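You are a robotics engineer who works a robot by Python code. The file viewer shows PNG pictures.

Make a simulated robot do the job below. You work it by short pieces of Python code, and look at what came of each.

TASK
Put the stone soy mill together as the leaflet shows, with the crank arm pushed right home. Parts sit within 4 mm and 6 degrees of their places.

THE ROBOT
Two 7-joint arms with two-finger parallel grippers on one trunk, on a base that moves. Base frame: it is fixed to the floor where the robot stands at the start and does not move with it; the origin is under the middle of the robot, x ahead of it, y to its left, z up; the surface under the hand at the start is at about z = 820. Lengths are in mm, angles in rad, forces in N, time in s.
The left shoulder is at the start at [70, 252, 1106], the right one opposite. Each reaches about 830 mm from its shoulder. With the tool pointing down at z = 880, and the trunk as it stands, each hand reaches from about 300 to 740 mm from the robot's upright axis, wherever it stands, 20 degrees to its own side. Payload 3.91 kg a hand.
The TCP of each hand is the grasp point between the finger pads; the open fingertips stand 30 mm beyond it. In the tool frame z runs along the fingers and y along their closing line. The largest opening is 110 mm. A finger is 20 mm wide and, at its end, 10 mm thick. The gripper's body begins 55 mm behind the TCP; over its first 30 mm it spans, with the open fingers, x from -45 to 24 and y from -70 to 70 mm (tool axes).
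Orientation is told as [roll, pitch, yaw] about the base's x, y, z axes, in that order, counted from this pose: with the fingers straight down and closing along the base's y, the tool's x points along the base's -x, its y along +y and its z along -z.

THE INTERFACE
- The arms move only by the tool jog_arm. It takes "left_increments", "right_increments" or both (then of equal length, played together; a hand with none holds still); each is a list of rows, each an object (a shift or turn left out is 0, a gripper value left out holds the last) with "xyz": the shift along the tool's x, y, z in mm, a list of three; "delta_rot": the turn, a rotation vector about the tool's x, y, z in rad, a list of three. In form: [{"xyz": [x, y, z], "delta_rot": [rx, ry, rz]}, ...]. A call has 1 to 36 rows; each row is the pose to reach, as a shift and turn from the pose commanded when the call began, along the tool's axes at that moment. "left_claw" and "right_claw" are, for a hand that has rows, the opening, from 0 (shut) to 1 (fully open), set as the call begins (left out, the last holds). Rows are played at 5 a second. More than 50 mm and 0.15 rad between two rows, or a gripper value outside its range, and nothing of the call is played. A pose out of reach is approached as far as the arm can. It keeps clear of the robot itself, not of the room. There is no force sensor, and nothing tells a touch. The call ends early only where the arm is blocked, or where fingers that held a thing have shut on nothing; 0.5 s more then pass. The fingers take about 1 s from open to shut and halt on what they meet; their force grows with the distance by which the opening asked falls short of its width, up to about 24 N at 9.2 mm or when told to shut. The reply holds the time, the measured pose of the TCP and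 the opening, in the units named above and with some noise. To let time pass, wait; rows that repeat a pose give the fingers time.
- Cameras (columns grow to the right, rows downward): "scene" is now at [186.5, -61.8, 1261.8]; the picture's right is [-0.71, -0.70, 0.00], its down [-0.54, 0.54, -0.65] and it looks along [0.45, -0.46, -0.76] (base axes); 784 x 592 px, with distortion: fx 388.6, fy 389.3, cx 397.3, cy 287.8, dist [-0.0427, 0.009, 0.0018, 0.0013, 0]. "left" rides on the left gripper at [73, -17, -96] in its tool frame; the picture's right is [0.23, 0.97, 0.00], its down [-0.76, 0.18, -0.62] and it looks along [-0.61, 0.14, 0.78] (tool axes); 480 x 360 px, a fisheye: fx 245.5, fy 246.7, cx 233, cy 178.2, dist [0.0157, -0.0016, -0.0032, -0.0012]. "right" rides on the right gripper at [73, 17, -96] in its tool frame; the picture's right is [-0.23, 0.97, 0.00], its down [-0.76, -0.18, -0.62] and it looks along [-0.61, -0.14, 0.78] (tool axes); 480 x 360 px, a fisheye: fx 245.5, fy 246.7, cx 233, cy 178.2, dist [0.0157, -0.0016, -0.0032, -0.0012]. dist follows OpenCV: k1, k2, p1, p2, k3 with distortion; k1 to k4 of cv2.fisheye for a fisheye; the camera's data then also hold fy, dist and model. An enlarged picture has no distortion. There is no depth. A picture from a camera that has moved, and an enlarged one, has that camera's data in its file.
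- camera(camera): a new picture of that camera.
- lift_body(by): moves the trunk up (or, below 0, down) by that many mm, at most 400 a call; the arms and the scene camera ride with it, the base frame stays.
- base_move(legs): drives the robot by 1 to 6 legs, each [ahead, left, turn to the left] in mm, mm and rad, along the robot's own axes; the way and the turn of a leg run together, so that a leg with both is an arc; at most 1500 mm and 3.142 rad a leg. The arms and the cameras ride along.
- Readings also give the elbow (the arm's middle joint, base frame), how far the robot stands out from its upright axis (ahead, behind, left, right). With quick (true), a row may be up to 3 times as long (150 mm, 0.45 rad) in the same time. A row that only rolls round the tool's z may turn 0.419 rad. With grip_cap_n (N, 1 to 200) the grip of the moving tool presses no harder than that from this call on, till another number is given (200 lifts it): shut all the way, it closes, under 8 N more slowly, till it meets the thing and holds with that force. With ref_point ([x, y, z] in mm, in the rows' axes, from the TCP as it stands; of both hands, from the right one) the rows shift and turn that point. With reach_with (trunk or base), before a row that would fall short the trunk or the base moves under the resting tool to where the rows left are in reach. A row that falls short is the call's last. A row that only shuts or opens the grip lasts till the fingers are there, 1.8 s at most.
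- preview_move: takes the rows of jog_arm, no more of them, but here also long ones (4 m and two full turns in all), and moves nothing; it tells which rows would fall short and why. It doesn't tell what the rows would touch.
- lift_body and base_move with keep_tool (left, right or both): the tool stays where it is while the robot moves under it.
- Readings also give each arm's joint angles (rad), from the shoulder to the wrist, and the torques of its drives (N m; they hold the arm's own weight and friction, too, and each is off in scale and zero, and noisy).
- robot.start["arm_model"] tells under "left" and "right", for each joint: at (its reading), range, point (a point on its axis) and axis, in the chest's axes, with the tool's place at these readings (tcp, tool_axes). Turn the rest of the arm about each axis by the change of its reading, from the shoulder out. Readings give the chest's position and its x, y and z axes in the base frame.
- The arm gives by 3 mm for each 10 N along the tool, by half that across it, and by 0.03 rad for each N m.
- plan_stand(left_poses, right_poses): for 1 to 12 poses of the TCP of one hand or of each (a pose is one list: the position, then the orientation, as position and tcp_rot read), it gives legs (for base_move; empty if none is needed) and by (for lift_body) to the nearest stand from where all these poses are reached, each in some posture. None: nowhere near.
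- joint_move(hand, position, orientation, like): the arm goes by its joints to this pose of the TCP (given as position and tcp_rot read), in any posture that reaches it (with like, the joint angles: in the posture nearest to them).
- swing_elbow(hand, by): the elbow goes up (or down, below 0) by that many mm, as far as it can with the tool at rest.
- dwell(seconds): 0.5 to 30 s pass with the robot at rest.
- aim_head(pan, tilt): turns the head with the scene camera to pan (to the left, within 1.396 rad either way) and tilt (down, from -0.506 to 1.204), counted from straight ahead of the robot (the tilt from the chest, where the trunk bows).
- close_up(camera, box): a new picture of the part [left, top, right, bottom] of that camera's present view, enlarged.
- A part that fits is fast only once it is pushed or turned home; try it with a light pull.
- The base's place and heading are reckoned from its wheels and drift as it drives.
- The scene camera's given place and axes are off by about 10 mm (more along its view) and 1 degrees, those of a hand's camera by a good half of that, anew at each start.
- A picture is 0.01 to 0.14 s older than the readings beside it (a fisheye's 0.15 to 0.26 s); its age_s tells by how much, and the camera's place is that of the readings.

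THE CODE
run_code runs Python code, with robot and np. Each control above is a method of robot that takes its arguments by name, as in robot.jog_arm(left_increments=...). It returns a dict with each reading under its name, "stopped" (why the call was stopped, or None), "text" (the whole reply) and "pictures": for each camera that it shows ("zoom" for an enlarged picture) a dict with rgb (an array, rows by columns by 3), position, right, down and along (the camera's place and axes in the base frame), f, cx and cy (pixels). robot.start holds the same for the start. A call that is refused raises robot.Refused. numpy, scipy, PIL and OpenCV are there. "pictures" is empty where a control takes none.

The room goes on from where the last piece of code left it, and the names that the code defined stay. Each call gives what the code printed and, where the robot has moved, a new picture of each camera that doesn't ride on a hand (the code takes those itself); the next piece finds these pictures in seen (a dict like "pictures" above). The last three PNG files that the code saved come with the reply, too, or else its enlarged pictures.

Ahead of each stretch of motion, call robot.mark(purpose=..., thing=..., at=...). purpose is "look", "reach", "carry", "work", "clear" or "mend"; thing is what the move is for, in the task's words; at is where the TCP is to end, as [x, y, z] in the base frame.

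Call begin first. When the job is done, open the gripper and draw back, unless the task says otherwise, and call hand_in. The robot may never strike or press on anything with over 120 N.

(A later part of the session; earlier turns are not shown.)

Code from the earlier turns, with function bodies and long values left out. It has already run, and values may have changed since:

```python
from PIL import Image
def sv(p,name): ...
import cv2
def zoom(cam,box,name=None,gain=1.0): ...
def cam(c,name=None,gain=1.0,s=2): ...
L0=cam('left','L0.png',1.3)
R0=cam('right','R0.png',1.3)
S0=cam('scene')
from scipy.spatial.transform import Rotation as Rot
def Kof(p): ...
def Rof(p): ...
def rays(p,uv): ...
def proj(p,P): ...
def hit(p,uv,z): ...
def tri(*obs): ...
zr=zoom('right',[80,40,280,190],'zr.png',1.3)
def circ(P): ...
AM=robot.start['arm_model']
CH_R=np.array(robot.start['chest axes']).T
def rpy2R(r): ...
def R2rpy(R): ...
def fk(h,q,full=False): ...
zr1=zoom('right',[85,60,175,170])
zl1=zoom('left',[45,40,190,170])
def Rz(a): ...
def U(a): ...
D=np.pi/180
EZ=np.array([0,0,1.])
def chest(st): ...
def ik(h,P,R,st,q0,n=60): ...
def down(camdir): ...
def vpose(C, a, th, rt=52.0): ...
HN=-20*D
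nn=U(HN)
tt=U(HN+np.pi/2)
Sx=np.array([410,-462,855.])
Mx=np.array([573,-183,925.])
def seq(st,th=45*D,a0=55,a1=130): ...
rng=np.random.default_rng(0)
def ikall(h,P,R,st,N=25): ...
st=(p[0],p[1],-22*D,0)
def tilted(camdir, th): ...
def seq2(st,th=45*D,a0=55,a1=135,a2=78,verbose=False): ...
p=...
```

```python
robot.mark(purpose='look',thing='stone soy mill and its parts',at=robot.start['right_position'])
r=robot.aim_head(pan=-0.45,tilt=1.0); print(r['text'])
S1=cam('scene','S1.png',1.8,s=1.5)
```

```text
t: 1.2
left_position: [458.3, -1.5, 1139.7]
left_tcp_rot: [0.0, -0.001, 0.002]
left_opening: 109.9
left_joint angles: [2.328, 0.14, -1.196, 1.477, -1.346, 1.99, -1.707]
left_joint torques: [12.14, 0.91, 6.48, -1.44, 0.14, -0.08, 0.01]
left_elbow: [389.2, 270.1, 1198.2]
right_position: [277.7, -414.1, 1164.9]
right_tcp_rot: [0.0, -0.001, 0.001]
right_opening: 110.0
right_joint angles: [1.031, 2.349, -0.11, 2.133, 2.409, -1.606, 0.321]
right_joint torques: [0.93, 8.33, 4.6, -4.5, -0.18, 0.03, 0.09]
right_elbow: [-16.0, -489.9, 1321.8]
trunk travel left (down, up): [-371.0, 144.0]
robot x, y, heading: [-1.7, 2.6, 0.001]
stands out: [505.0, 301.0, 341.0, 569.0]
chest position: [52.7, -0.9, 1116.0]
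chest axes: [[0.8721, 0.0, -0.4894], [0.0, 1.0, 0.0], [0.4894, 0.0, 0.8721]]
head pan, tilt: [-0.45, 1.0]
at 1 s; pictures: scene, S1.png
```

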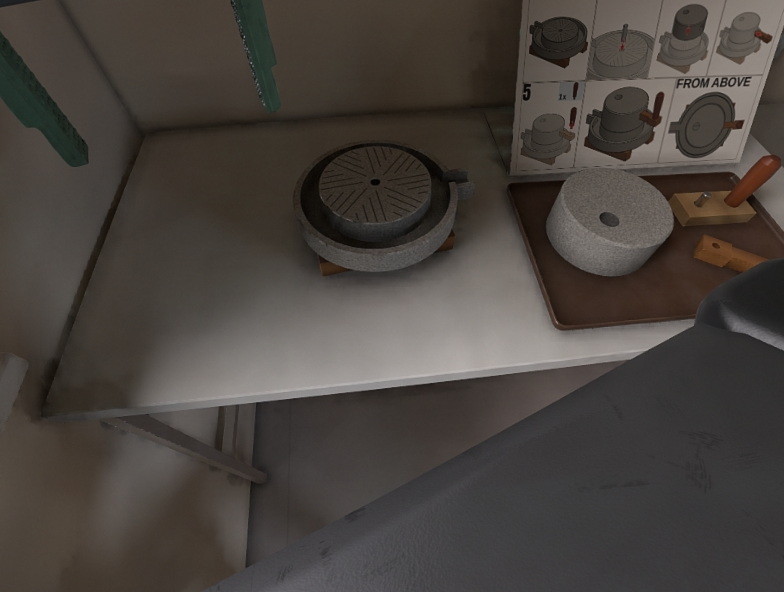

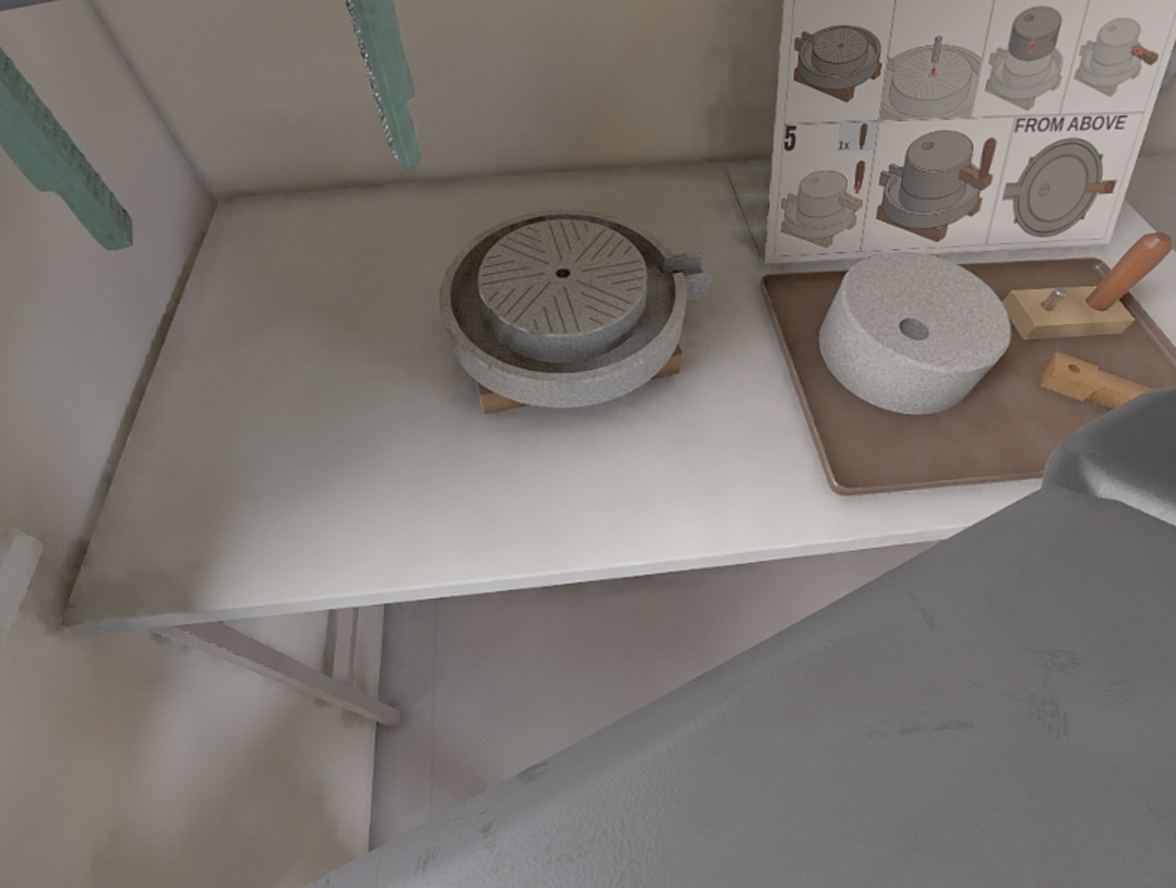

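```python
def nt(P): P=np.array(P); return np.array([P@nn,P@tt,P[2]])
for uv,z in [((42,415),820),((143,133),820),((263,478),0),((247,560),0),((255,405),0),((300,388),820),((640,352),820),((485,108),820)]:
    P=hit(S1,uv,z); print(uv,P,nt(P))
print('corner',nt(tri((S1,(42,415)),(L0,(369,108)))[0]))
print('sill?',nt(tri((S1,(27,362)),(L0,(372,123)))[0]),tri((S1,(27,362)),(L0,(372,123)))[1])
zb1=zoom('scene',[285,130,485,280],'zb1.png',1.6)
zs1=zoom('scene',[535,160,690,280],'zs1.png',1.3)
zp1=zoom('scene',[660,145,784,280],'zp1.png',1.3)
zlf1=zoom('scene',[660,75,760,165])
```

```text
(42, 415) [467.286 278.738 820.   ] [343.771 421.749 820.   ]
(143, 133) [953.442 119.017 820.   ] [855.237 437.936 820.   ]
(263, 478) [494.467 261.231   0.   ] [375.301 414.594   0.   ]
(247, 560) [316.315 356.887   0.   ] [175.176 443.55    0.   ]
(255, 405) [715.713 225.638   0.   ] [595.378 456.819   0.   ]
(300, 388) [371.546   3.822 820.   ] [347.832 130.668 820.   ]
(640, 352) [ 234.645 -378.468  820.   ] [ 349.938 -275.39   820.   ]
(485, 108) [ 738.882 -482.69   820.   ] [ 859.412 -200.868  820.   ]
corner [350.525 437.699 800.724]
sill? [369.275 383.54  903.974] [1.2, 1.2]
at 1 s; pictures: zb1.png, zs1.png, zp1.png
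```

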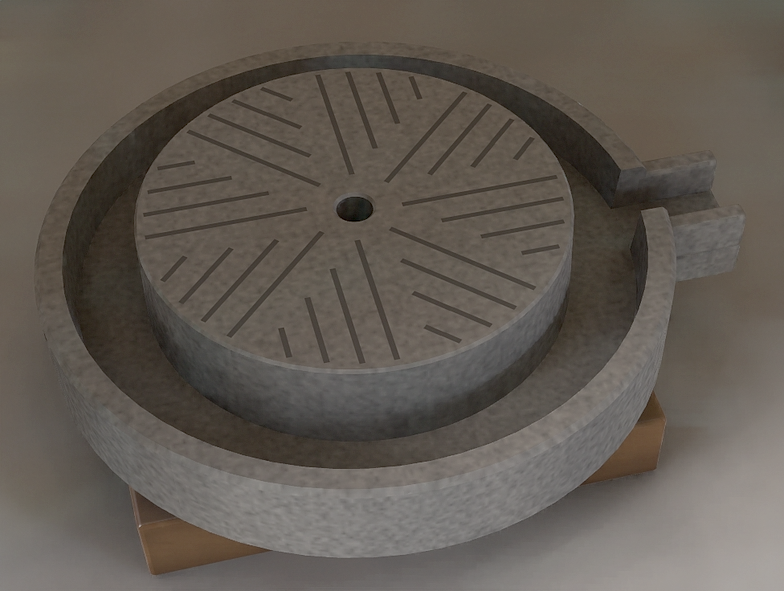

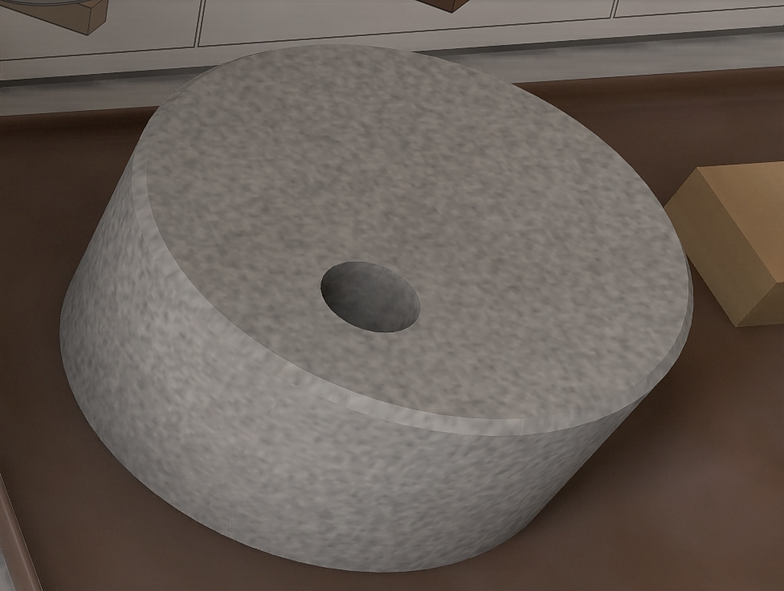

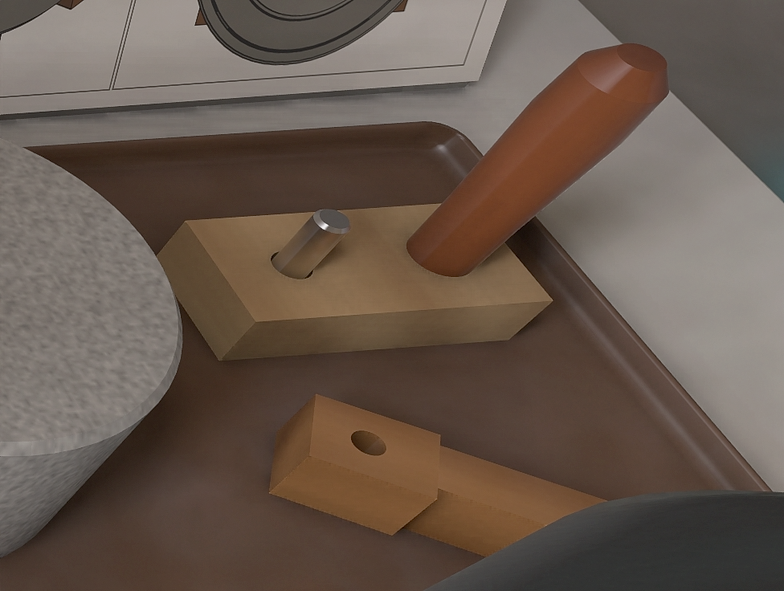

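```python
r=robot.preview_move(left_increments=[{'xyz':[-100,0,200],'delta_rot':[0,0,-1.0]}]); print(r)
r=robot.preview_move(right_increments=[{'xyz':[-100,-200,200],'delta_rot':[0,0,1.9]},{'xyz':[-290,230,200],'delta_rot':[0,0,1.5]}]); print(r)
for uv in [(50,15),(112,5),(100,27),(65,32),(385,5),(372,52)]: print(nt(hit(R0,uv,0)),nt(hit(R0,uv,250)))
print('shelf post',nt(tri((S0,(668,208)),(R0,(38,97)))[0]))
print('pot',nt(tri((S0,(680,130)),(R0,(10,157)))[0]))
```

```text
{'stopped': None, 'text': 'every row is in reach', 'every row is in reach': '', 'pictures': {}}
{'stopped': None, 'text': 'every row is in reach', 'every row is in reach': '', 'pictures': {}}
[  306.452 -1324.992     0.   ] [  310.817 -1122.061   250.   ]
[ 304.656 -913.811    0.   ] [ 309.377 -792.393  250.   ]
[ 418.163 -985.585    0.   ] [ 400.382 -849.939  250.   ]
[  422.868 -1219.449     0.   ] [  404.154 -1037.441   250.   ]
[ 91.768 467.32    0.   ] [138.692 314.943 250.   ]
[373.756 461.482   0.   ] [364.779 310.263 250.   ]
shelf post [ 523.84  -770.734  769.391]
pot [ 624.512 -827.885  882.558]
at 1 s; pictures: scene
```

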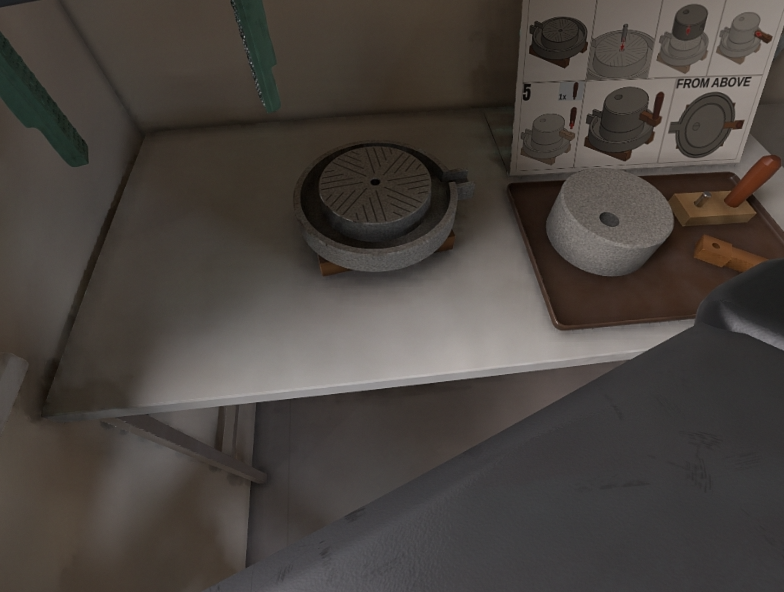

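```python
def elbows(h,P,R,st,sw):
    cp,cR=chest(st); S=cp+cR@np.array(AM[h]['point'][1]); W=P-190*R[:,2]
    d=np.linalg.norm(W-S); a,b=334.1,308.6
    if d>a+b-4: return None,d
    x=(a*a-b*b+d*d)/(2*d); rr=np.sqrt(a*a-x*x); u=(W-S)/d
    o=np.cross(EZ,u); o/=np.linalg.norm(o); dn=np.cross(o,u)
    if h=='right': o=-o
    return S+u*x+rr*(o*np.cos(sw)+dn*np.sin(sw)),d
def evalst(n0,t0,hd,dz,th=35*D,a0=55,a1=125,a2=58):
    p=nn*n0+tt*t0; st=(p[0],p[1],HN+hd*D,dz); left=Rz(st[2])[:,1]; cp,cR=chest(st)
    o={}
    def q2(h,P,R):
        e,d=elbows(h,P,R,st,0)
        if e is None: return -9,round(d)
        S=cp+cR@np.array(AM[h]['point'][1]); s=(e-S)@left/334*(1 if h=='left' else -1)
        return round(float(np.arcsin(s)+.083),2),round(d)
    o['Rpin']=q2('right',Mx,tilted(70*D,12*D))
    o['RS']=q2('right',*vpose(Sx+[0,0,110],HN+(a0+180)*D,th))
    o['RM']=q2('right',*vpose(Mx,HN+(a1+180)*D,th))
    o['RM2']=q2('right',*vpose(Mx,HN+(a2+180)*D,th))
    o['LS']=q2('left',*vpose(Sx,HN+a0*D,th))
    o['LM2']=q2('left',*vpose(Mx,HN+a2*D,th))
    o['Lel']=[round(max(elbows('left',*vpose(Mx,HN+a*D,th),st,sw*D)[0]@tt for a in (85,95,105,115,a1))) for sw in (0,25,40)]
    return o
for a in [(95,-100,0,0),(95,-150,5,0),(95,-180,10,0),(95,-200,15,0),(95,-220,10,0),(95,-180,10,120),(70,-180,12,0)]: print(a,evalst(*a))
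```

```text
(95, -100, 0, 0) {'Rpin': (-0.34, 602), 'RS': (1.44, 289), 'RM': (0.1, 587), 'RM2': (0.36, 401), 'LS': (-0.0, 572), 'LM2': (0.7, 535), 'Lel': [440, 415, 377]}
(95, -150, 5, 0) {'Rpin': (-0.4, 618), 'RS': (1.44, 257), 'RM': (0.11, 585), 'RM2': (0.31, 409), 'LS': (0.01, 570), 'LM2': (0.62, 562), 'Lel': [408, 383, 346]}
(95, -180, 10, 0) {'Rpin': (-0.37, 620), 'RS': (1.48, 233), 'RM': (0.17, 577), 'RM2': (0.33, 407), 'LS': (-0.05, 579), 'LM2': (0.48, 588), 'Lel': [382, 358, 323]}
(95, -200, 15, 0) {'Rpin': (-0.29, 615), 'RS': (1.55, 212), 'RM': (0.27, 564), 'RM2': (0.38, 400), 'LS': (-0.15, 593), 'LM2': (0.31, 614), 'Lel': [361, 338, 305]}
(95, -220, 10, 0) {'Rpin': (-9, 651), 'RS': (1.32, 231), 'RM': (0.04, 597), 'RM2': (0.21, 436), 'LS': (0.06, 565), 'LM2': (0.52, 596), 'Lel': [352, 329, 296]}
(95, -180, 10, 120) {'Rpin': (-0.43, 631), 'RS': (1.43, 246), 'RM': (0.13, 590), 'RM2': (0.31, 427), 'LS': (-0.14, 607), 'LM2': (0.43, 602), 'Lel': [374, 343, 305]}
(70, -180, 12, 0) {'Rpin': (-0.36, 628), 'RS': (1.5, 250), 'RM': (0.19, 589), 'RM2': (0.38, 417), 'LS': (-0.19, 611), 'LM2': (0.28, 622), 'Lel': [370, 348, 314]}
at 1 s; pictures: none, as the robot has not moved
```

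```python
def row(P0,R0_,P,R):
    return {'xyz':[float(v) for v in R0_.T@(np.array(P)-P0)],'delta_rot':[float(v) for v in Rot.from_matrix(R0_.T@R).as_rotvec()]}
cmd={h:(np.array(robot.start[h+'_position']),rpy2R(robot.start[h+'_tcp_rot'])) for h in ('left','right')}
C=np.array([500,-30,950.])
for thl,thr in [(25,25),(30,30),(30,35),(35,35),(40,40)]:
    rts=[150,80,60,52,45,40,35,30,25,20,15,10]
    Lr=[row(*cmd['left'],*vpose(C,125*D,thl*D,rt)) for rt in rts]
    Rr=[row(*cmd['right'],*vpose(C,305*D,thr*D,rt)) for rt in rts]
    print(thl,thr,robot.preview_move(left_increments=Lr,right_increments=Rr)['text'])
```

```text
25 25 right hand would fall short: row 1, 2, 3, 4, 5, 6, 7, 8, 9, 10, 11, 12 (row 1: joint 2 at its end (1 is at the shoulder); short by 30.0 mm and 0.07 rad; another posture of the arm reaches the last pose; with reach_with the robot looks for a place from which the rows are in reach)
30 30 right hand would fall short: row 1, 2, 3, 4, 5, 6, 7, 8, 9, 10, 11, 12 (row 1: joint 2 at its end (1 is at the shoulder); short by 31.0 mm and 0.07 rad; another posture of the arm reaches the last pose; with reach_with the robot looks for a place from which the rows are in reach)
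30 35 right hand would fall short: row 1, 2, 3, 4, 5, 6, 7, 8, 9, 10, 11, 12 (row 1: joint 2 at its end (1 is at the shoulder); short by 32.0 mm and 0.07 rad; another posture of the arm reaches the last pose; with reach_with the robot looks for a place from which the rows are in reach)
35 35 right hand would fall short: row 1, 2, 3, 4, 5, 6, 7, 8, 9, 10, 11, 12 (row 1: joint 2 at its end (1 is at the shoulder); short by 32.0 mm and 0.07 rad; another posture of the arm reaches the last pose; with reach_with the robot looks for a place from which the rows are in reach)
40 40 right hand would fall short: row 1, 2, 3, 4, 5, 6, 7, 8, 9, 10, 11, 12 (row 1: joint 2 at its end (1 is at the shoulder); short by 37.0 mm and 0.087 rad; another posture of the arm reaches the last pose; with reach_with the robot looks for a place from which the rows are in reach)
at 1 s; pictures: scene
```

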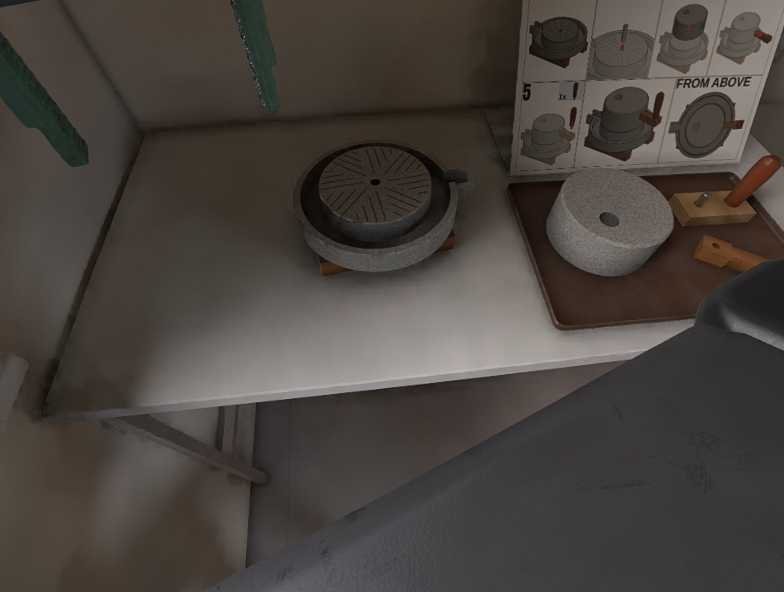

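```python
st0=(0,0,0,0)
def W(n,t,z): return nn*n+tt*t+EZ*z
q0=np.array(robot.start['right_joint angles'])
for tgt,seed in [(W(490,-450,1040),[2.0,1.1,-1.6,1.4,-1.7,1.6,-1.0]),(W(490,-450,1040),[1.2,1.0,-0.6,1.4,-1.0,1.6,-1.0])]:
    R=tilted(70*D,12*D)
    q1,e,m,el=ik('right',tgt,R,st0,seed,15); print(q1,e,m,nt(el))
    for s in np.linspace(0,1,11):
        P,T,pts,ax=fk('right',q0*(1-s)+q1*s,True); cp,cR=chest(st0); P=cp+cR@P
        print(round(s,1),nt(P).round(),(cR@T)[:,2],nt(cp+cR@pts[3]).round(),nt(cp+cR@pts[5]).round())
```

```text
[ 2.042  1.771 -1.163  1.951 -1.617  1.977 -1.089] 14.320526403140732 0.030000000000000027 [ 229.675 -537.56  1119.657]
0.0 [ 403. -294. 1165.] [-0.     0.001 -1.   ] [ 151. -468. 1322.] [ 403. -294. 1355.]
0.1 [ 500. -329. 1184.] [ 0.469 -0.182 -0.864] [ 144. -486. 1298.] [ 404. -327. 1348.]
0.2 [ 568. -356. 1239.] [ 0.804 -0.29  -0.519] [ 142. -502. 1273.] [ 406. -356. 1338.]
0.3 [ 597. -359. 1302.] [ 0.966 -0.229 -0.116] [ 143. -515. 1248.] [ 410. -381. 1324.]
0.4 [ 591. -335. 1343.] [0.984 0.006 0.18 ] [ 147. -526. 1223.] [ 416. -400. 1308.]
0.5 [ 565. -296. 1339.] [0.91  0.332 0.248] [ 155. -534. 1200.] [ 424. -415. 1292.]
0.6 [ 536. -264. 1287.] [0.791 0.608 0.064] [ 165. -539. 1178.] [ 435. -424. 1275.]
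0.7 [ 516. -260. 1203.] [ 0.645  0.705 -0.296] [ 179. -542. 1159.] [ 447. -427. 1260.]
0.8 [ 508. -296. 1115.] [ 0.465  0.559 -0.686] [ 194. -542. 1142.] [ 461. -426. 1246.]
0.9 [ 504. -366. 1055.] [ 0.24   0.215 -0.947] [ 211. -541. 1129.] [ 475. -420. 1234.]
1.0 [ 496. -447. 1040.] [-0.035 -0.191 -0.981] [ 230. -538. 1120.] [ 490. -410. 1226.]
[ 1.169  2.018 -0.593  1.951 -1.393  1.637 -1.115] 2.4125375045486295e-13 0.3701243664716123 [ 202.163 -521.727 1223.316]
0.0 [ 403. -294. 1165.] [-0.     0.001 -1.   ] [ 151. -468. 1322.] [ 403. -294. 1355.]
0.1 [ 497. -319. 1177.] [ 0.399 -0.203 -0.894] [ 155. -476. 1313.] [ 413. -309. 1347.]
0.2 [ 571. -335. 1220.] [ 0.715 -0.323 -0.619] [ 160. -483. 1303.] [ 422. -324. 1337.]
0.3 [ 613. -329. 1272.] [ 0.915 -0.283 -0.287] [ 164. -489. 1294.] [ 431. -338. 1327.]
0.4 [ 623. -300. 1309.] [ 0.996 -0.08  -0.033] [ 169. -495. 1284.] [ 440. -351. 1315.]
0.5 [ 610. -262. 1310.] [0.977 0.21  0.037] [ 174. -501. 1274.] [ 449. -363. 1303.]
0.6 [ 584. -234. 1269.] [ 0.879  0.465 -0.106] [ 179. -506. 1264.] [ 458. -375. 1289.]
0.7 [ 557. -237. 1198.] [ 0.716  0.57  -0.404] [ 185. -511. 1254.] [ 466. -385. 1274.]
0.8 [ 533. -280. 1119.] [ 0.496  0.464 -0.735] [ 190. -515. 1244.] [ 474. -395. 1259.]
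0.9 [ 512. -357. 1061.] [ 0.227  0.174 -0.958] [ 196. -519. 1234.] [ 482. -403. 1243.]
1.0 [ 490. -450. 1040.] [-0.071 -0.195 -0.978] [ 202. -522. 1223.] [ 490. -410. 1226.]
at 1 s; pictures: none, as the robot has not moved
```

```python
tgt=W(548,-450,990); R=tilted(70*D,12*D)
for m,q,el in ikall('right',tgt,R,st0,30)[:12]: print(round(m,2),q,nt(el).round())
q1,e,m,el=ik('right',tgt,R,st0,[2.2,1.2,-1.7,1.6,-1.7,1.7,-1.0],25); print(q1,e,m,nt(el))
for s in np.linspace(0,1,11):
    P,T,pts,ax=fk('right',q0*(1-s)+q1*s,True); cp,cR=chest(st0); P=cp+cR@P
    a=cmd['right'][0]; u=(tgt-a); k=np.clip((P-a)@u/(u@u),0,1)
    print(round(s,1),nt(P).round(),(cR@T)[:,2],nt(cp+cR@pts[3]).round(),nt(cp+cR@pts[5]).round(),round(np.linalg.norm(P-a-k*u)))
```

```text
0.54 [ 0.684  2.027 -0.387  1.789 -1.356  1.386 -1.144] [ 260. -497. 1245.]
0.51 [ 0.66   2.054 -0.391  1.79   1.809 -1.356  1.991] [ 261. -493. 1253.]
0.51 [ 0.659  2.056 -0.391  1.79   1.811 -1.354  1.99 ] [ 261. -492. 1254.]
0.51 [ 0.655  2.06  -0.392  1.79   1.815 -1.349  1.989] [ 261. -492. 1255.]
0.49 [ 0.807  1.911 -0.389  1.789 -1.458  1.52  -1.121] [ 259. -512. 1210.]
0.36 [ 2.202 -0.045  1.472  1.79  -1.744 -1.439  0.166] [ 469. -113. 1149.]
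0.36 [ 2.206 -0.046  1.476  1.79  -1.748 -1.434  0.166] [ 468. -113. 1150.]
0.26 [ 2.695  0.021  1.929  1.789  0.904  0.947 -2.743] [ 425. -151. 1289.]
0.25 [ 2.68   0.015  1.915  1.789  0.925  0.961 -2.756] [ 427. -148. 1285.]
0.23 [ 2.657  0.007  1.894  1.789  0.954  0.982 -2.775] [ 430. -145. 1279.]
0.19 [ 1.604  1.672 -0.928  1.79   1.463 -1.818  2.021] [ 266. -526. 1127.]
0.18 [ 1.67   1.668 -0.986  1.79   1.456 -1.827  2.02 ] [ 267. -526. 1124.]
[ 2.064  1.652 -1.346  1.789 -1.717  1.867 -1.127] 4.2648565443131827e-13 0.13968734480485323 [ 268.828 -525.885 1112.853]
0.0 [ 403. -294. 1165.] [-0.     0.001 -1.   ] [ 151. -468. 1322.] [ 403. -294. 1355.] 1
0.1 [ 503. -337. 1181.] [ 0.458 -0.184 -0.87 ] [ 147. -489. 1295.] [ 409. -334. 1346.] 87
0.2 [ 576. -374. 1229.] [ 0.781 -0.313 -0.541] [ 147. -506. 1267.] [ 416. -369. 1331.] 177
0.3 [ 613. -388. 1283.] [ 0.945 -0.289 -0.153] [ 152. -519. 1239.] [ 426. -398. 1312.] 244
0.4 [ 620. -372. 1317.] [ 0.986 -0.09   0.142] [ 160. -530. 1212.] [ 438. -420. 1290.] 269
0.5 [ 608. -335. 1310.] [0.949 0.218 0.227] [ 172. -536. 1187.] [ 452. -435. 1267.] 252
0.6 [ 590. -296. 1256.] [0.859 0.507 0.067] [ 187. -540. 1164.] [ 469. -443. 1244.] 204
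0.7 [ 574. -282. 1169.] [ 0.715  0.64  -0.28 ] [ 205. -540. 1145.] [ 488. -443. 1222.] 152
0.8 [ 564. -309. 1075.] [ 0.507  0.537 -0.674] [ 226. -538. 1130.] [ 508. -437. 1203.] 108
0.9 [ 557. -372. 1007.] [ 0.237  0.217 -0.947] [ 247. -533. 1119.] [ 528. -426. 1187.] 62
1.0 [ 548. -450.  990.] [-0.071 -0.195 -0.978] [ 269. -526. 1113.] [ 548. -410. 1176.] 0
at 1 s; pictures: none, as the robot has not moved
```

```python
from scipy.spatial.transform import Slerp
last=dict(robot.start)
def meas(h,r=None):
    r=r or last; return np.array(r[h+'_position']),rpy2R(r[h+'_tcp_rot'])
def prev(left=None,right=None):
    a={}
    if left: a['left_increments']=[row(*cmd['left'],*p) for p in left]
    if right: a['right_increments']=[row(*cmd['right'],*p) for p in right]
    return robot.preview_move(**a)['text']
def lerp(a,b,s):
    return a[0]*(1-s)+b[0]*s, a[1]@Rot.from_rotvec(s*Rot.from_matrix(a[1].T@b[1]).as_rotvec()).as_matrix()
def line(a,b,step=35,rstep=.12,n=None):
    n=n or int(max(1,np.ceil(np.linalg.norm(b[0]-a[0])/step),np.ceil(Rot.from_matrix(a[1].T@b[1]).magnitude()/rstep)))
    return [lerp(a,b,(i+1)/n) for i in range(n)]
def bez(ps,step=38,rstep=.13,n=None):
    def f(s):
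        q=list(ps)
        while len(q)>1: q=[lerp(q[i],q[i+1],s) for i in range(len(q)-1)]
        return q[0]
    for k in ([n] if n else range(2,80)):
        ss=np.arange(k+1)/k; ss=.45*ss+.55*(3*ss**2-2*ss**3)
        L=[f(s) for s in ss]
        if n or all(np.linalg.norm(L[i+1][0]-L[i][0])<=step and Rot.from_matrix(L[i][1].T@L[i+1][1]).magnitude()<=rstep for i in range(k)): return L[1:]
def report(hs):
    print('t',last['t'],'stopped',last['stopped'],'chest',last['chest position'])
    for h in hs:
        P,R=meas(h); print(h,P,'dP',P-cmd[h][0],'dR',Rot.from_matrix(R@cmd[h][1].T).as_rotvec(),'open',last[h+'_opening']); print('   q',last[h+'_joint angles'],'tau',last[h+'_joint torques'],'elbow nt',nt(last[h+'_elbow']).round())
def go(left=None,right=None,lc=None,rc=None,**kw):
    global last
    a=dict(kw)
    if left: a['left_increments']=[row(*cmd['left'],*p) for p in left]
    if right: a['right_increments']=[row(*cmd['right'],*p) for p in right]
    if lc is not None: a['left_claw']=lc
    if rc is not None: a['right_claw']=rc
    last=robot.jog_arm(**a)
    if left: cmd['left']=left[-1]
    if right: cmd['right']=right[-1]
    report([h for h,l in (('left',left),('right',right)) if l])
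    extra=[k for k in last if k not in robot.start]
    if last['stopped'] or extra: print(last['text'])
    return last
Rpin=tilted(225*D,-8*D)
print(prev(right=[(np.array([375,-630,990.]),Rpin),(np.array([380,-635,870.]),Rpin),(np.array([380,-635,1000.]),Rpin),(np.array([573,-183,1000.]),Rpin),(np.array([573,-183,930.]),Rpin)]))
```

```text
every row is in reach
at 1 s; pictures: scene
```

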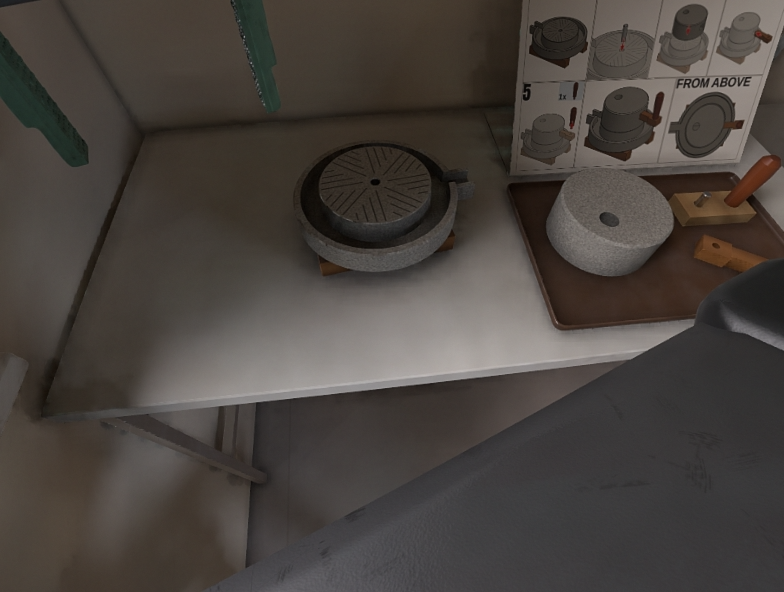

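```python
robot.mark(purpose='reach',thing='steel pivot pin',at=[378,-630,880])
go(right=bez([cmd['right'],(np.array([350,-585,1080.]),tilted(215*D,-6*D)),(np.array([371,-617,1000.]),Rpin)]),rc=0.36)
rd1=last
R1=cam('right','R1.png',1.3); zr3=zoom('right',[140,20,330,210],'zr3.png',1.3); S2=cam('scene')
```

```text
t 3.9 stopped None chest [52.3, 0.7, 1117.8]
right [ 369.3 -615.6 1001. ] dP [-1.7  1.4  1. ] dR [ 0.    -0.002 -0.   ] open 39.4
   q [0.717, 1.85, -0.244, 1.656, 1.745, -1.62, -0.768] tau [5.96, 15.93, 7.08, -1.3, -0.31, 0.02, 0.11] elbow nt [ 272. -510. 1195.]
t: 3.9
left_position: [458.2, -1.5, 1139.7]
left_tcp_rot: [0.0, -0.001, 0.002]
left_opening: 109.9
left_joint angles: [2.327, 0.14, -1.197, 1.478, -1.346, 1.99, -1.707]
left_joint torques: [12.59, 0.64, 6.28, -1.62, 0.15, -0.15, 0.06]
left_elbow: [390.4, 271.2, 1200.3]
right_position: [369.3, -615.6, 1001.0]
right_tcp_rot: [-0.001, 0.138, 0.785]
right_opening: 39.4
right_joint angles: [0.717, 1.85, -0.244, 1.656, 1.745, -1.62, -0.768]
right_joint torques: [5.96, 15.93, 7.08, -1.3, -0.31, 0.02, 0.11]
right_elbow: [81.0, -572.5, 1194.8]
right joints allow a turn about the tool's z of: [4.189, -2.269]
trunk travel left (down, up): [-371.0, 144.0]
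robot x, y, heading: [-1.7, 2.6, 0.001]
stands out: [505.0, 301.0, 341.0, 668.0]
chest position: [52.3, 0.7, 1117.8]
chest axes: [[0.8725, 0.0, -0.4886], [0.0, 1.0, 0.0], [0.4886, 0.0, 0.8725]]
head pan, tilt: [-0.45, 1.0]
at 4 s; pictures: scene, R1.png, zr3.png
```

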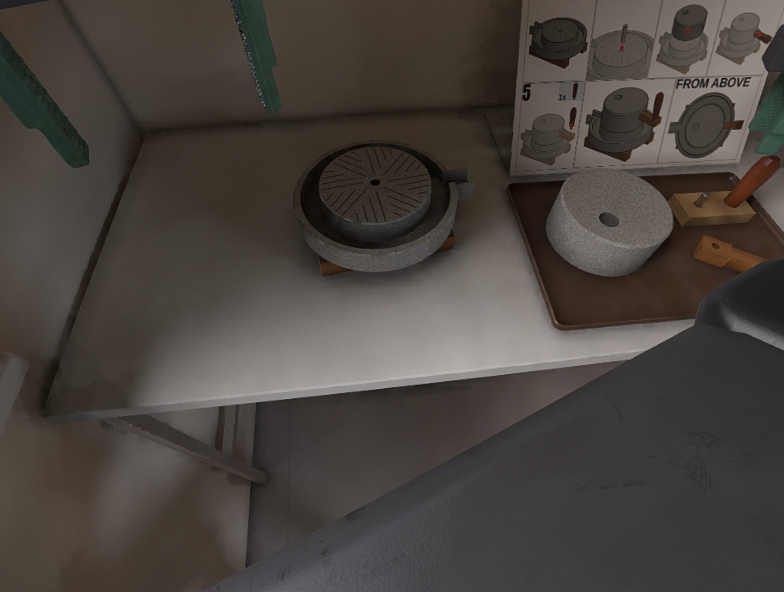

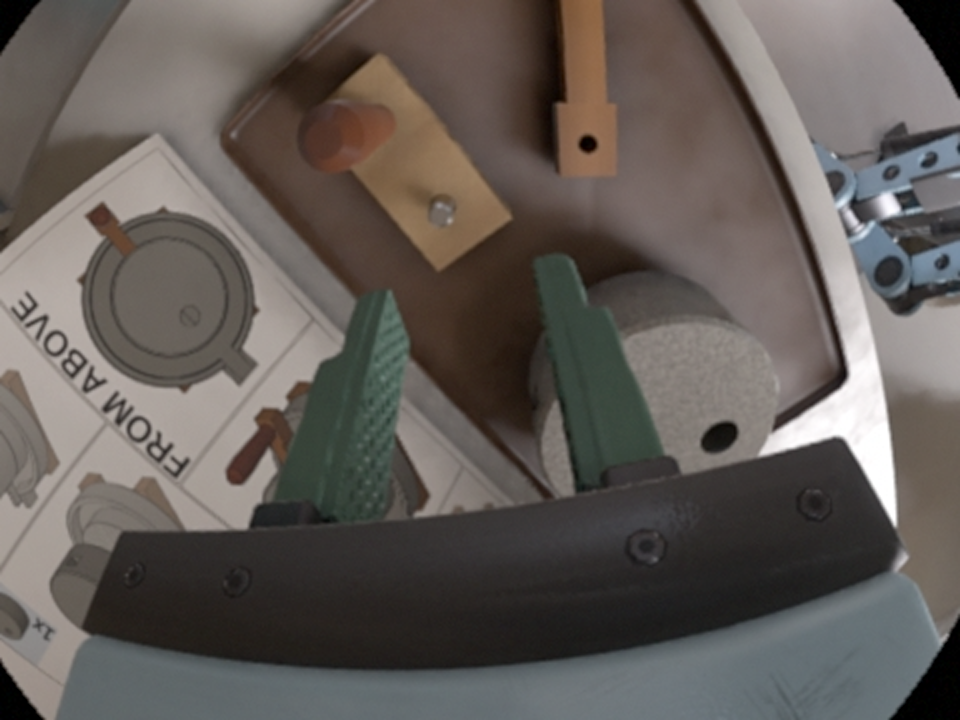

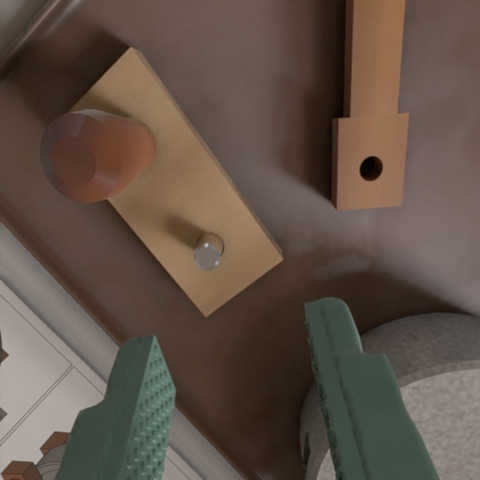

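```python
def enh(p,gain=1.3): return np.clip(255*(p['rgb']/255.)**(1/gain),0,255).astype('uint8')
def show(p,name,s=2,gain=1.3,pts=None,curves=None,crop=None):
    im=cv2.resize(enh(p,gain),None,fx=s,fy=s,interpolation=cv2.INTER_CUBIC)
    T=lambda uv:(np.array(uv)+.5)*s-.5
    for c in curves or []:
        for u in T(c):
            if np.all(np.abs(u)<1e4): cv2.circle(im,(int(round(u[0])),int(round(u[1]))),1,(0,255,255),-1)
    for u in (T(pts) if pts is not None else []):
        if np.all(np.abs(u)<1e4): cv2.drawMarker(im,(int(round(u[0])),int(round(u[1]))),(255,0,255),cv2.MARKER_CROSS,11,1)
    if crop: im=im[int(crop[1]*s):int(crop[3]*s),int(crop[0]*s):int(crop[2]*s)]
    if name: Image.fromarray(im).save(name)
    return im
def go(left=None,right=None,lc=None,rc=None,**kw):
    global last
    a=dict(kw)
    if left: a['left_increments']=[row(*cmd['left'],*p) for p in left]
    if right: a['right_increments']=[row(*cmd['right'],*p) for p in right]
    if lc is not None: a['left_claw']=lc
    if rc is not None: a['right_claw']=rc
    last=robot.jog_arm(**a)
    if left: cmd['left']=left[-1]
    if right: cmd['right']=right[-1]
    report([h for h,l in (('left',left),('right',right)) if l])
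    extra=[k for k in last if k not in robot.start and 'allow a turn' not in k]
    if last['stopped'] or extra: print(last['text'])
    return last
cmd['right']=(meas('right')[0],cmd['right'][1])
zr4=zoom('right',[143,20,263,140]); zr5=zoom('right',[165,105,305,245]); zr6=zoom('right',[250,120,440,260]); zr7=zoom('right',[30,50,150,200]); zr8=zoom('right',[245,0,345,100]); zr9=zoom('right',[380,50,480,170])
show(zr4,'a.png'); show(zr5,'b.png'); show(zr1,'c.png');
for p in (zr4,zr5,zr1,R1,S1,S2): print({k:v for k,v in p.items() if k!='rgb'})
```

```text
{'position': array([ 316.8, -646.6, 1107. ]), 'right': array([-0.527,  0.849, -0.031]), 'down': array([0.721, 0.467, 0.512]), 'along': array([ 0.45 ,  0.247, -0.858]), 'f': 767.4, 'cx': 357.0, 'cy': 600.0, 'age_s': 0.199}
{'position': array([ 316.8, -646.6, 1107. ]), 'right': array([-0.527,  0.849, -0.031]), 'down': array([0.721, 0.467, 0.512]), 'along': array([ 0.45 ,  0.247, -0.858]), 'f': 795.5, 'cx': 232.7, 'cy': 251.3, 'age_s': 0.199}
{'position': array([ 205.6, -395.5, 1261.1]), 'right': array([0.226, 0.974, 0.   ]), 'down': array([ 0.762, -0.177,  0.623]), 'along': array([ 0.607, -0.141, -0.782]), 'f': 852.7, 'cx': 662.4, 'cy': 508.5, 'age_s': 0.213}
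{'position': array([ 316.8, -646.6, 1107. ]), 'right': array([-0.527,  0.849, -0.031]), 'down': array([0.721, 0.467, 0.512]), 'along': array([ 0.45 ,  0.247, -0.858]), 'f': 245.5, 'cx': 233.0, 'cy': 178.2, 'fy': 246.7, 'dist': array([ 0.016, -0.002, -0.003, -0.001]), 'model': 'fisheye', 'age_s': 0.199}
{'position': array([ 195.5,  -33.9, 1251.1]), 'right': array([-0.436, -0.9  ,  0.   ]), 'down': array([-0.757,  0.367, -0.541]), 'along': array([ 0.487, -0.236, -0.841]), 'f': 388.6, 'cx': 397.3, 'cy': 287.8, 'fy': 389.3, 'dist': array([-0.043,  0.009,  0.002,  0.001,  0.   ]), 'model': 'radial', 'age_s': 0.043}
{'position': array([ 195.2,  -33.8, 1251.8]), 'right': array([-0.436, -0.9  ,  0.   ]), 'down': array([-0.757,  0.367, -0.541]), 'along': array([ 0.487, -0.236, -0.841]), 'f': 388.6, 'cx': 397.3, 'cy': 287.8, 'fy': 389.3, 'dist': array([-0.043,  0.009,  0.002,  0.001,  0.   ]), 'model': 'radial', 'age_s': 0.035}
at 4 s; pictures: a.png, b.png, c.png
```

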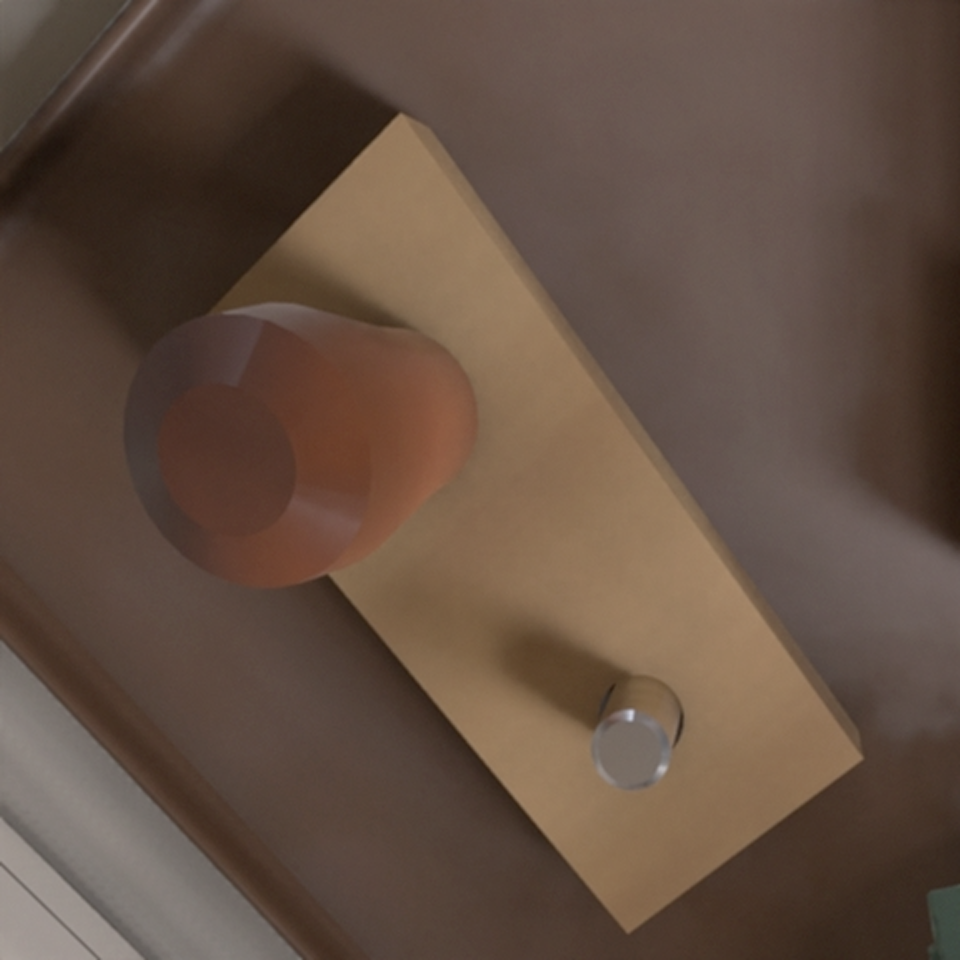

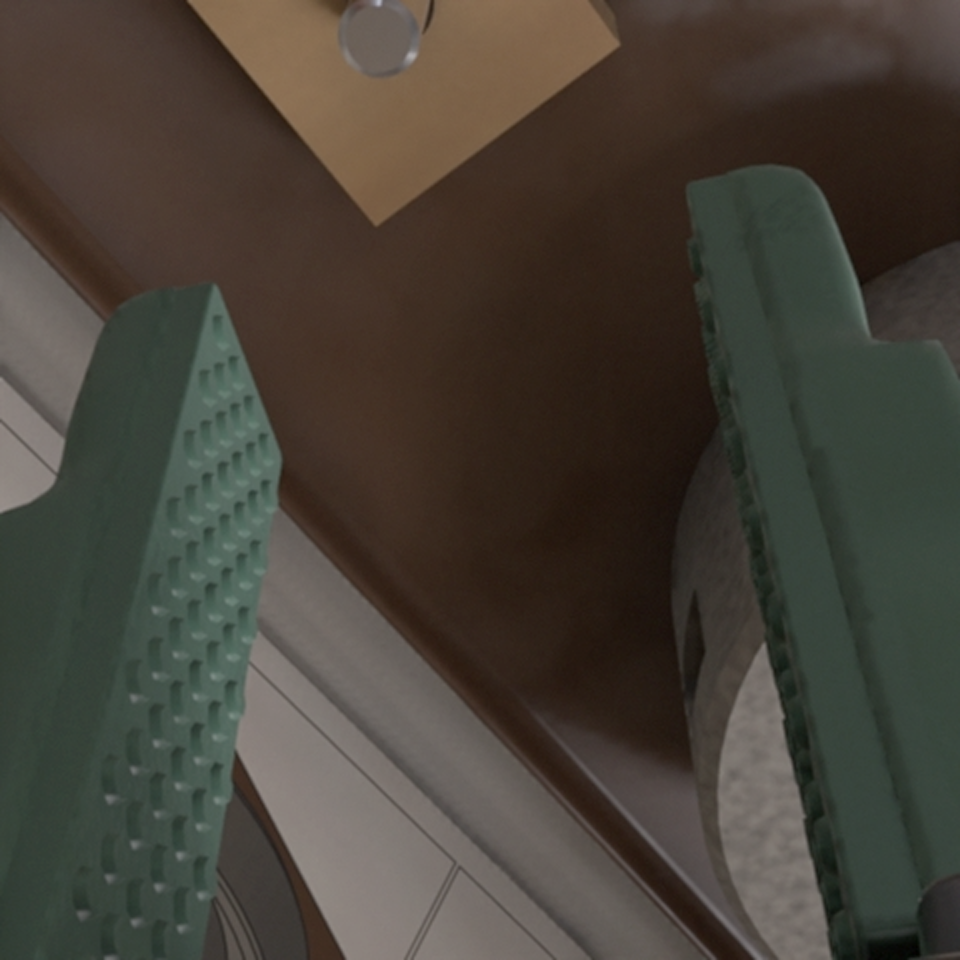

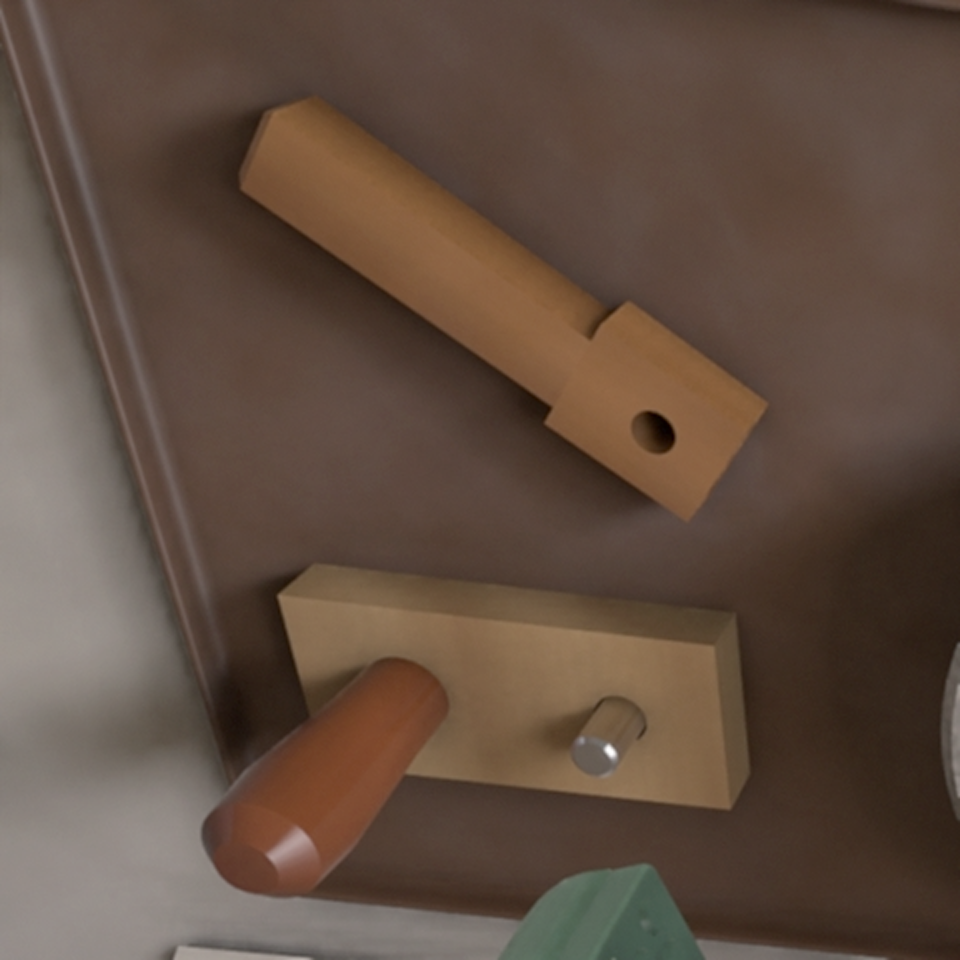

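```python
show(zr8,'a.png'); show(zr7,'b.png'); show(zr,'c.png')
```

```text
at 4 s; pictures: a.png, b.png, c.png
```

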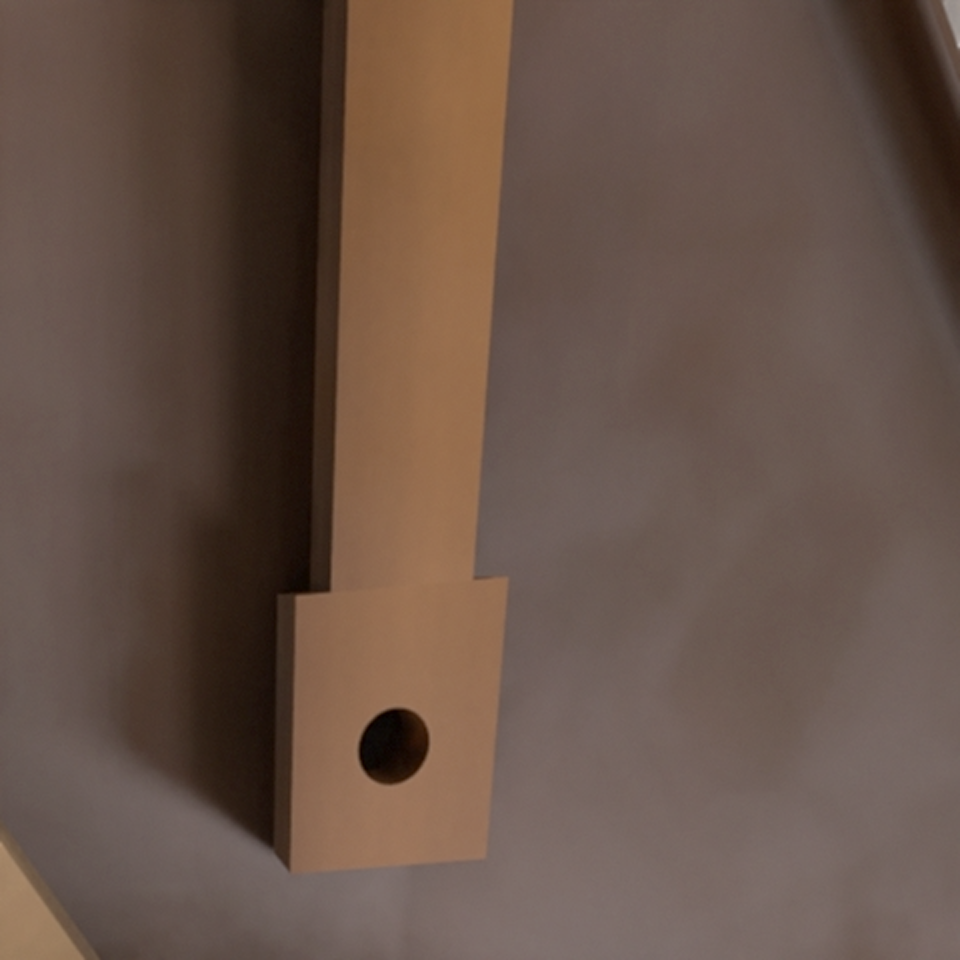

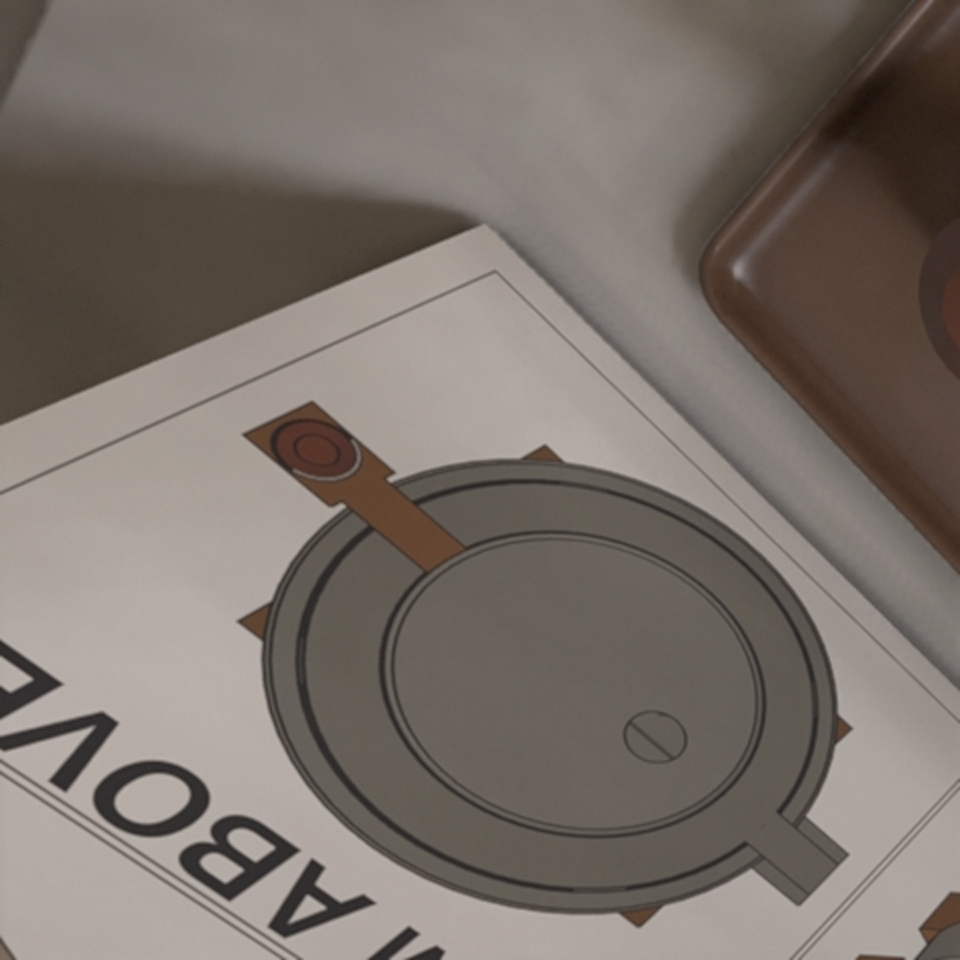

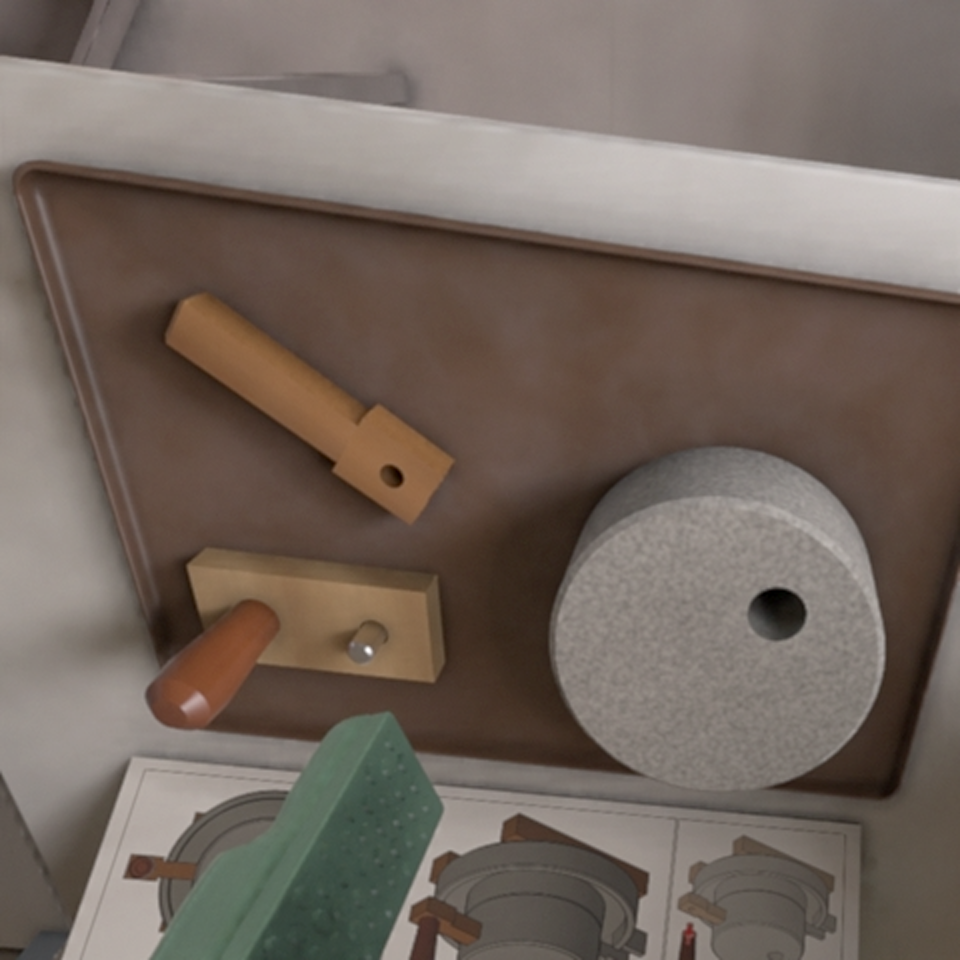

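```python
show(zr6,'a.png'); show(zl1,'b.png'); show(zr9,'c.png')
```

```text
at 4 s; pictures: a.png, b.png, c.png
```

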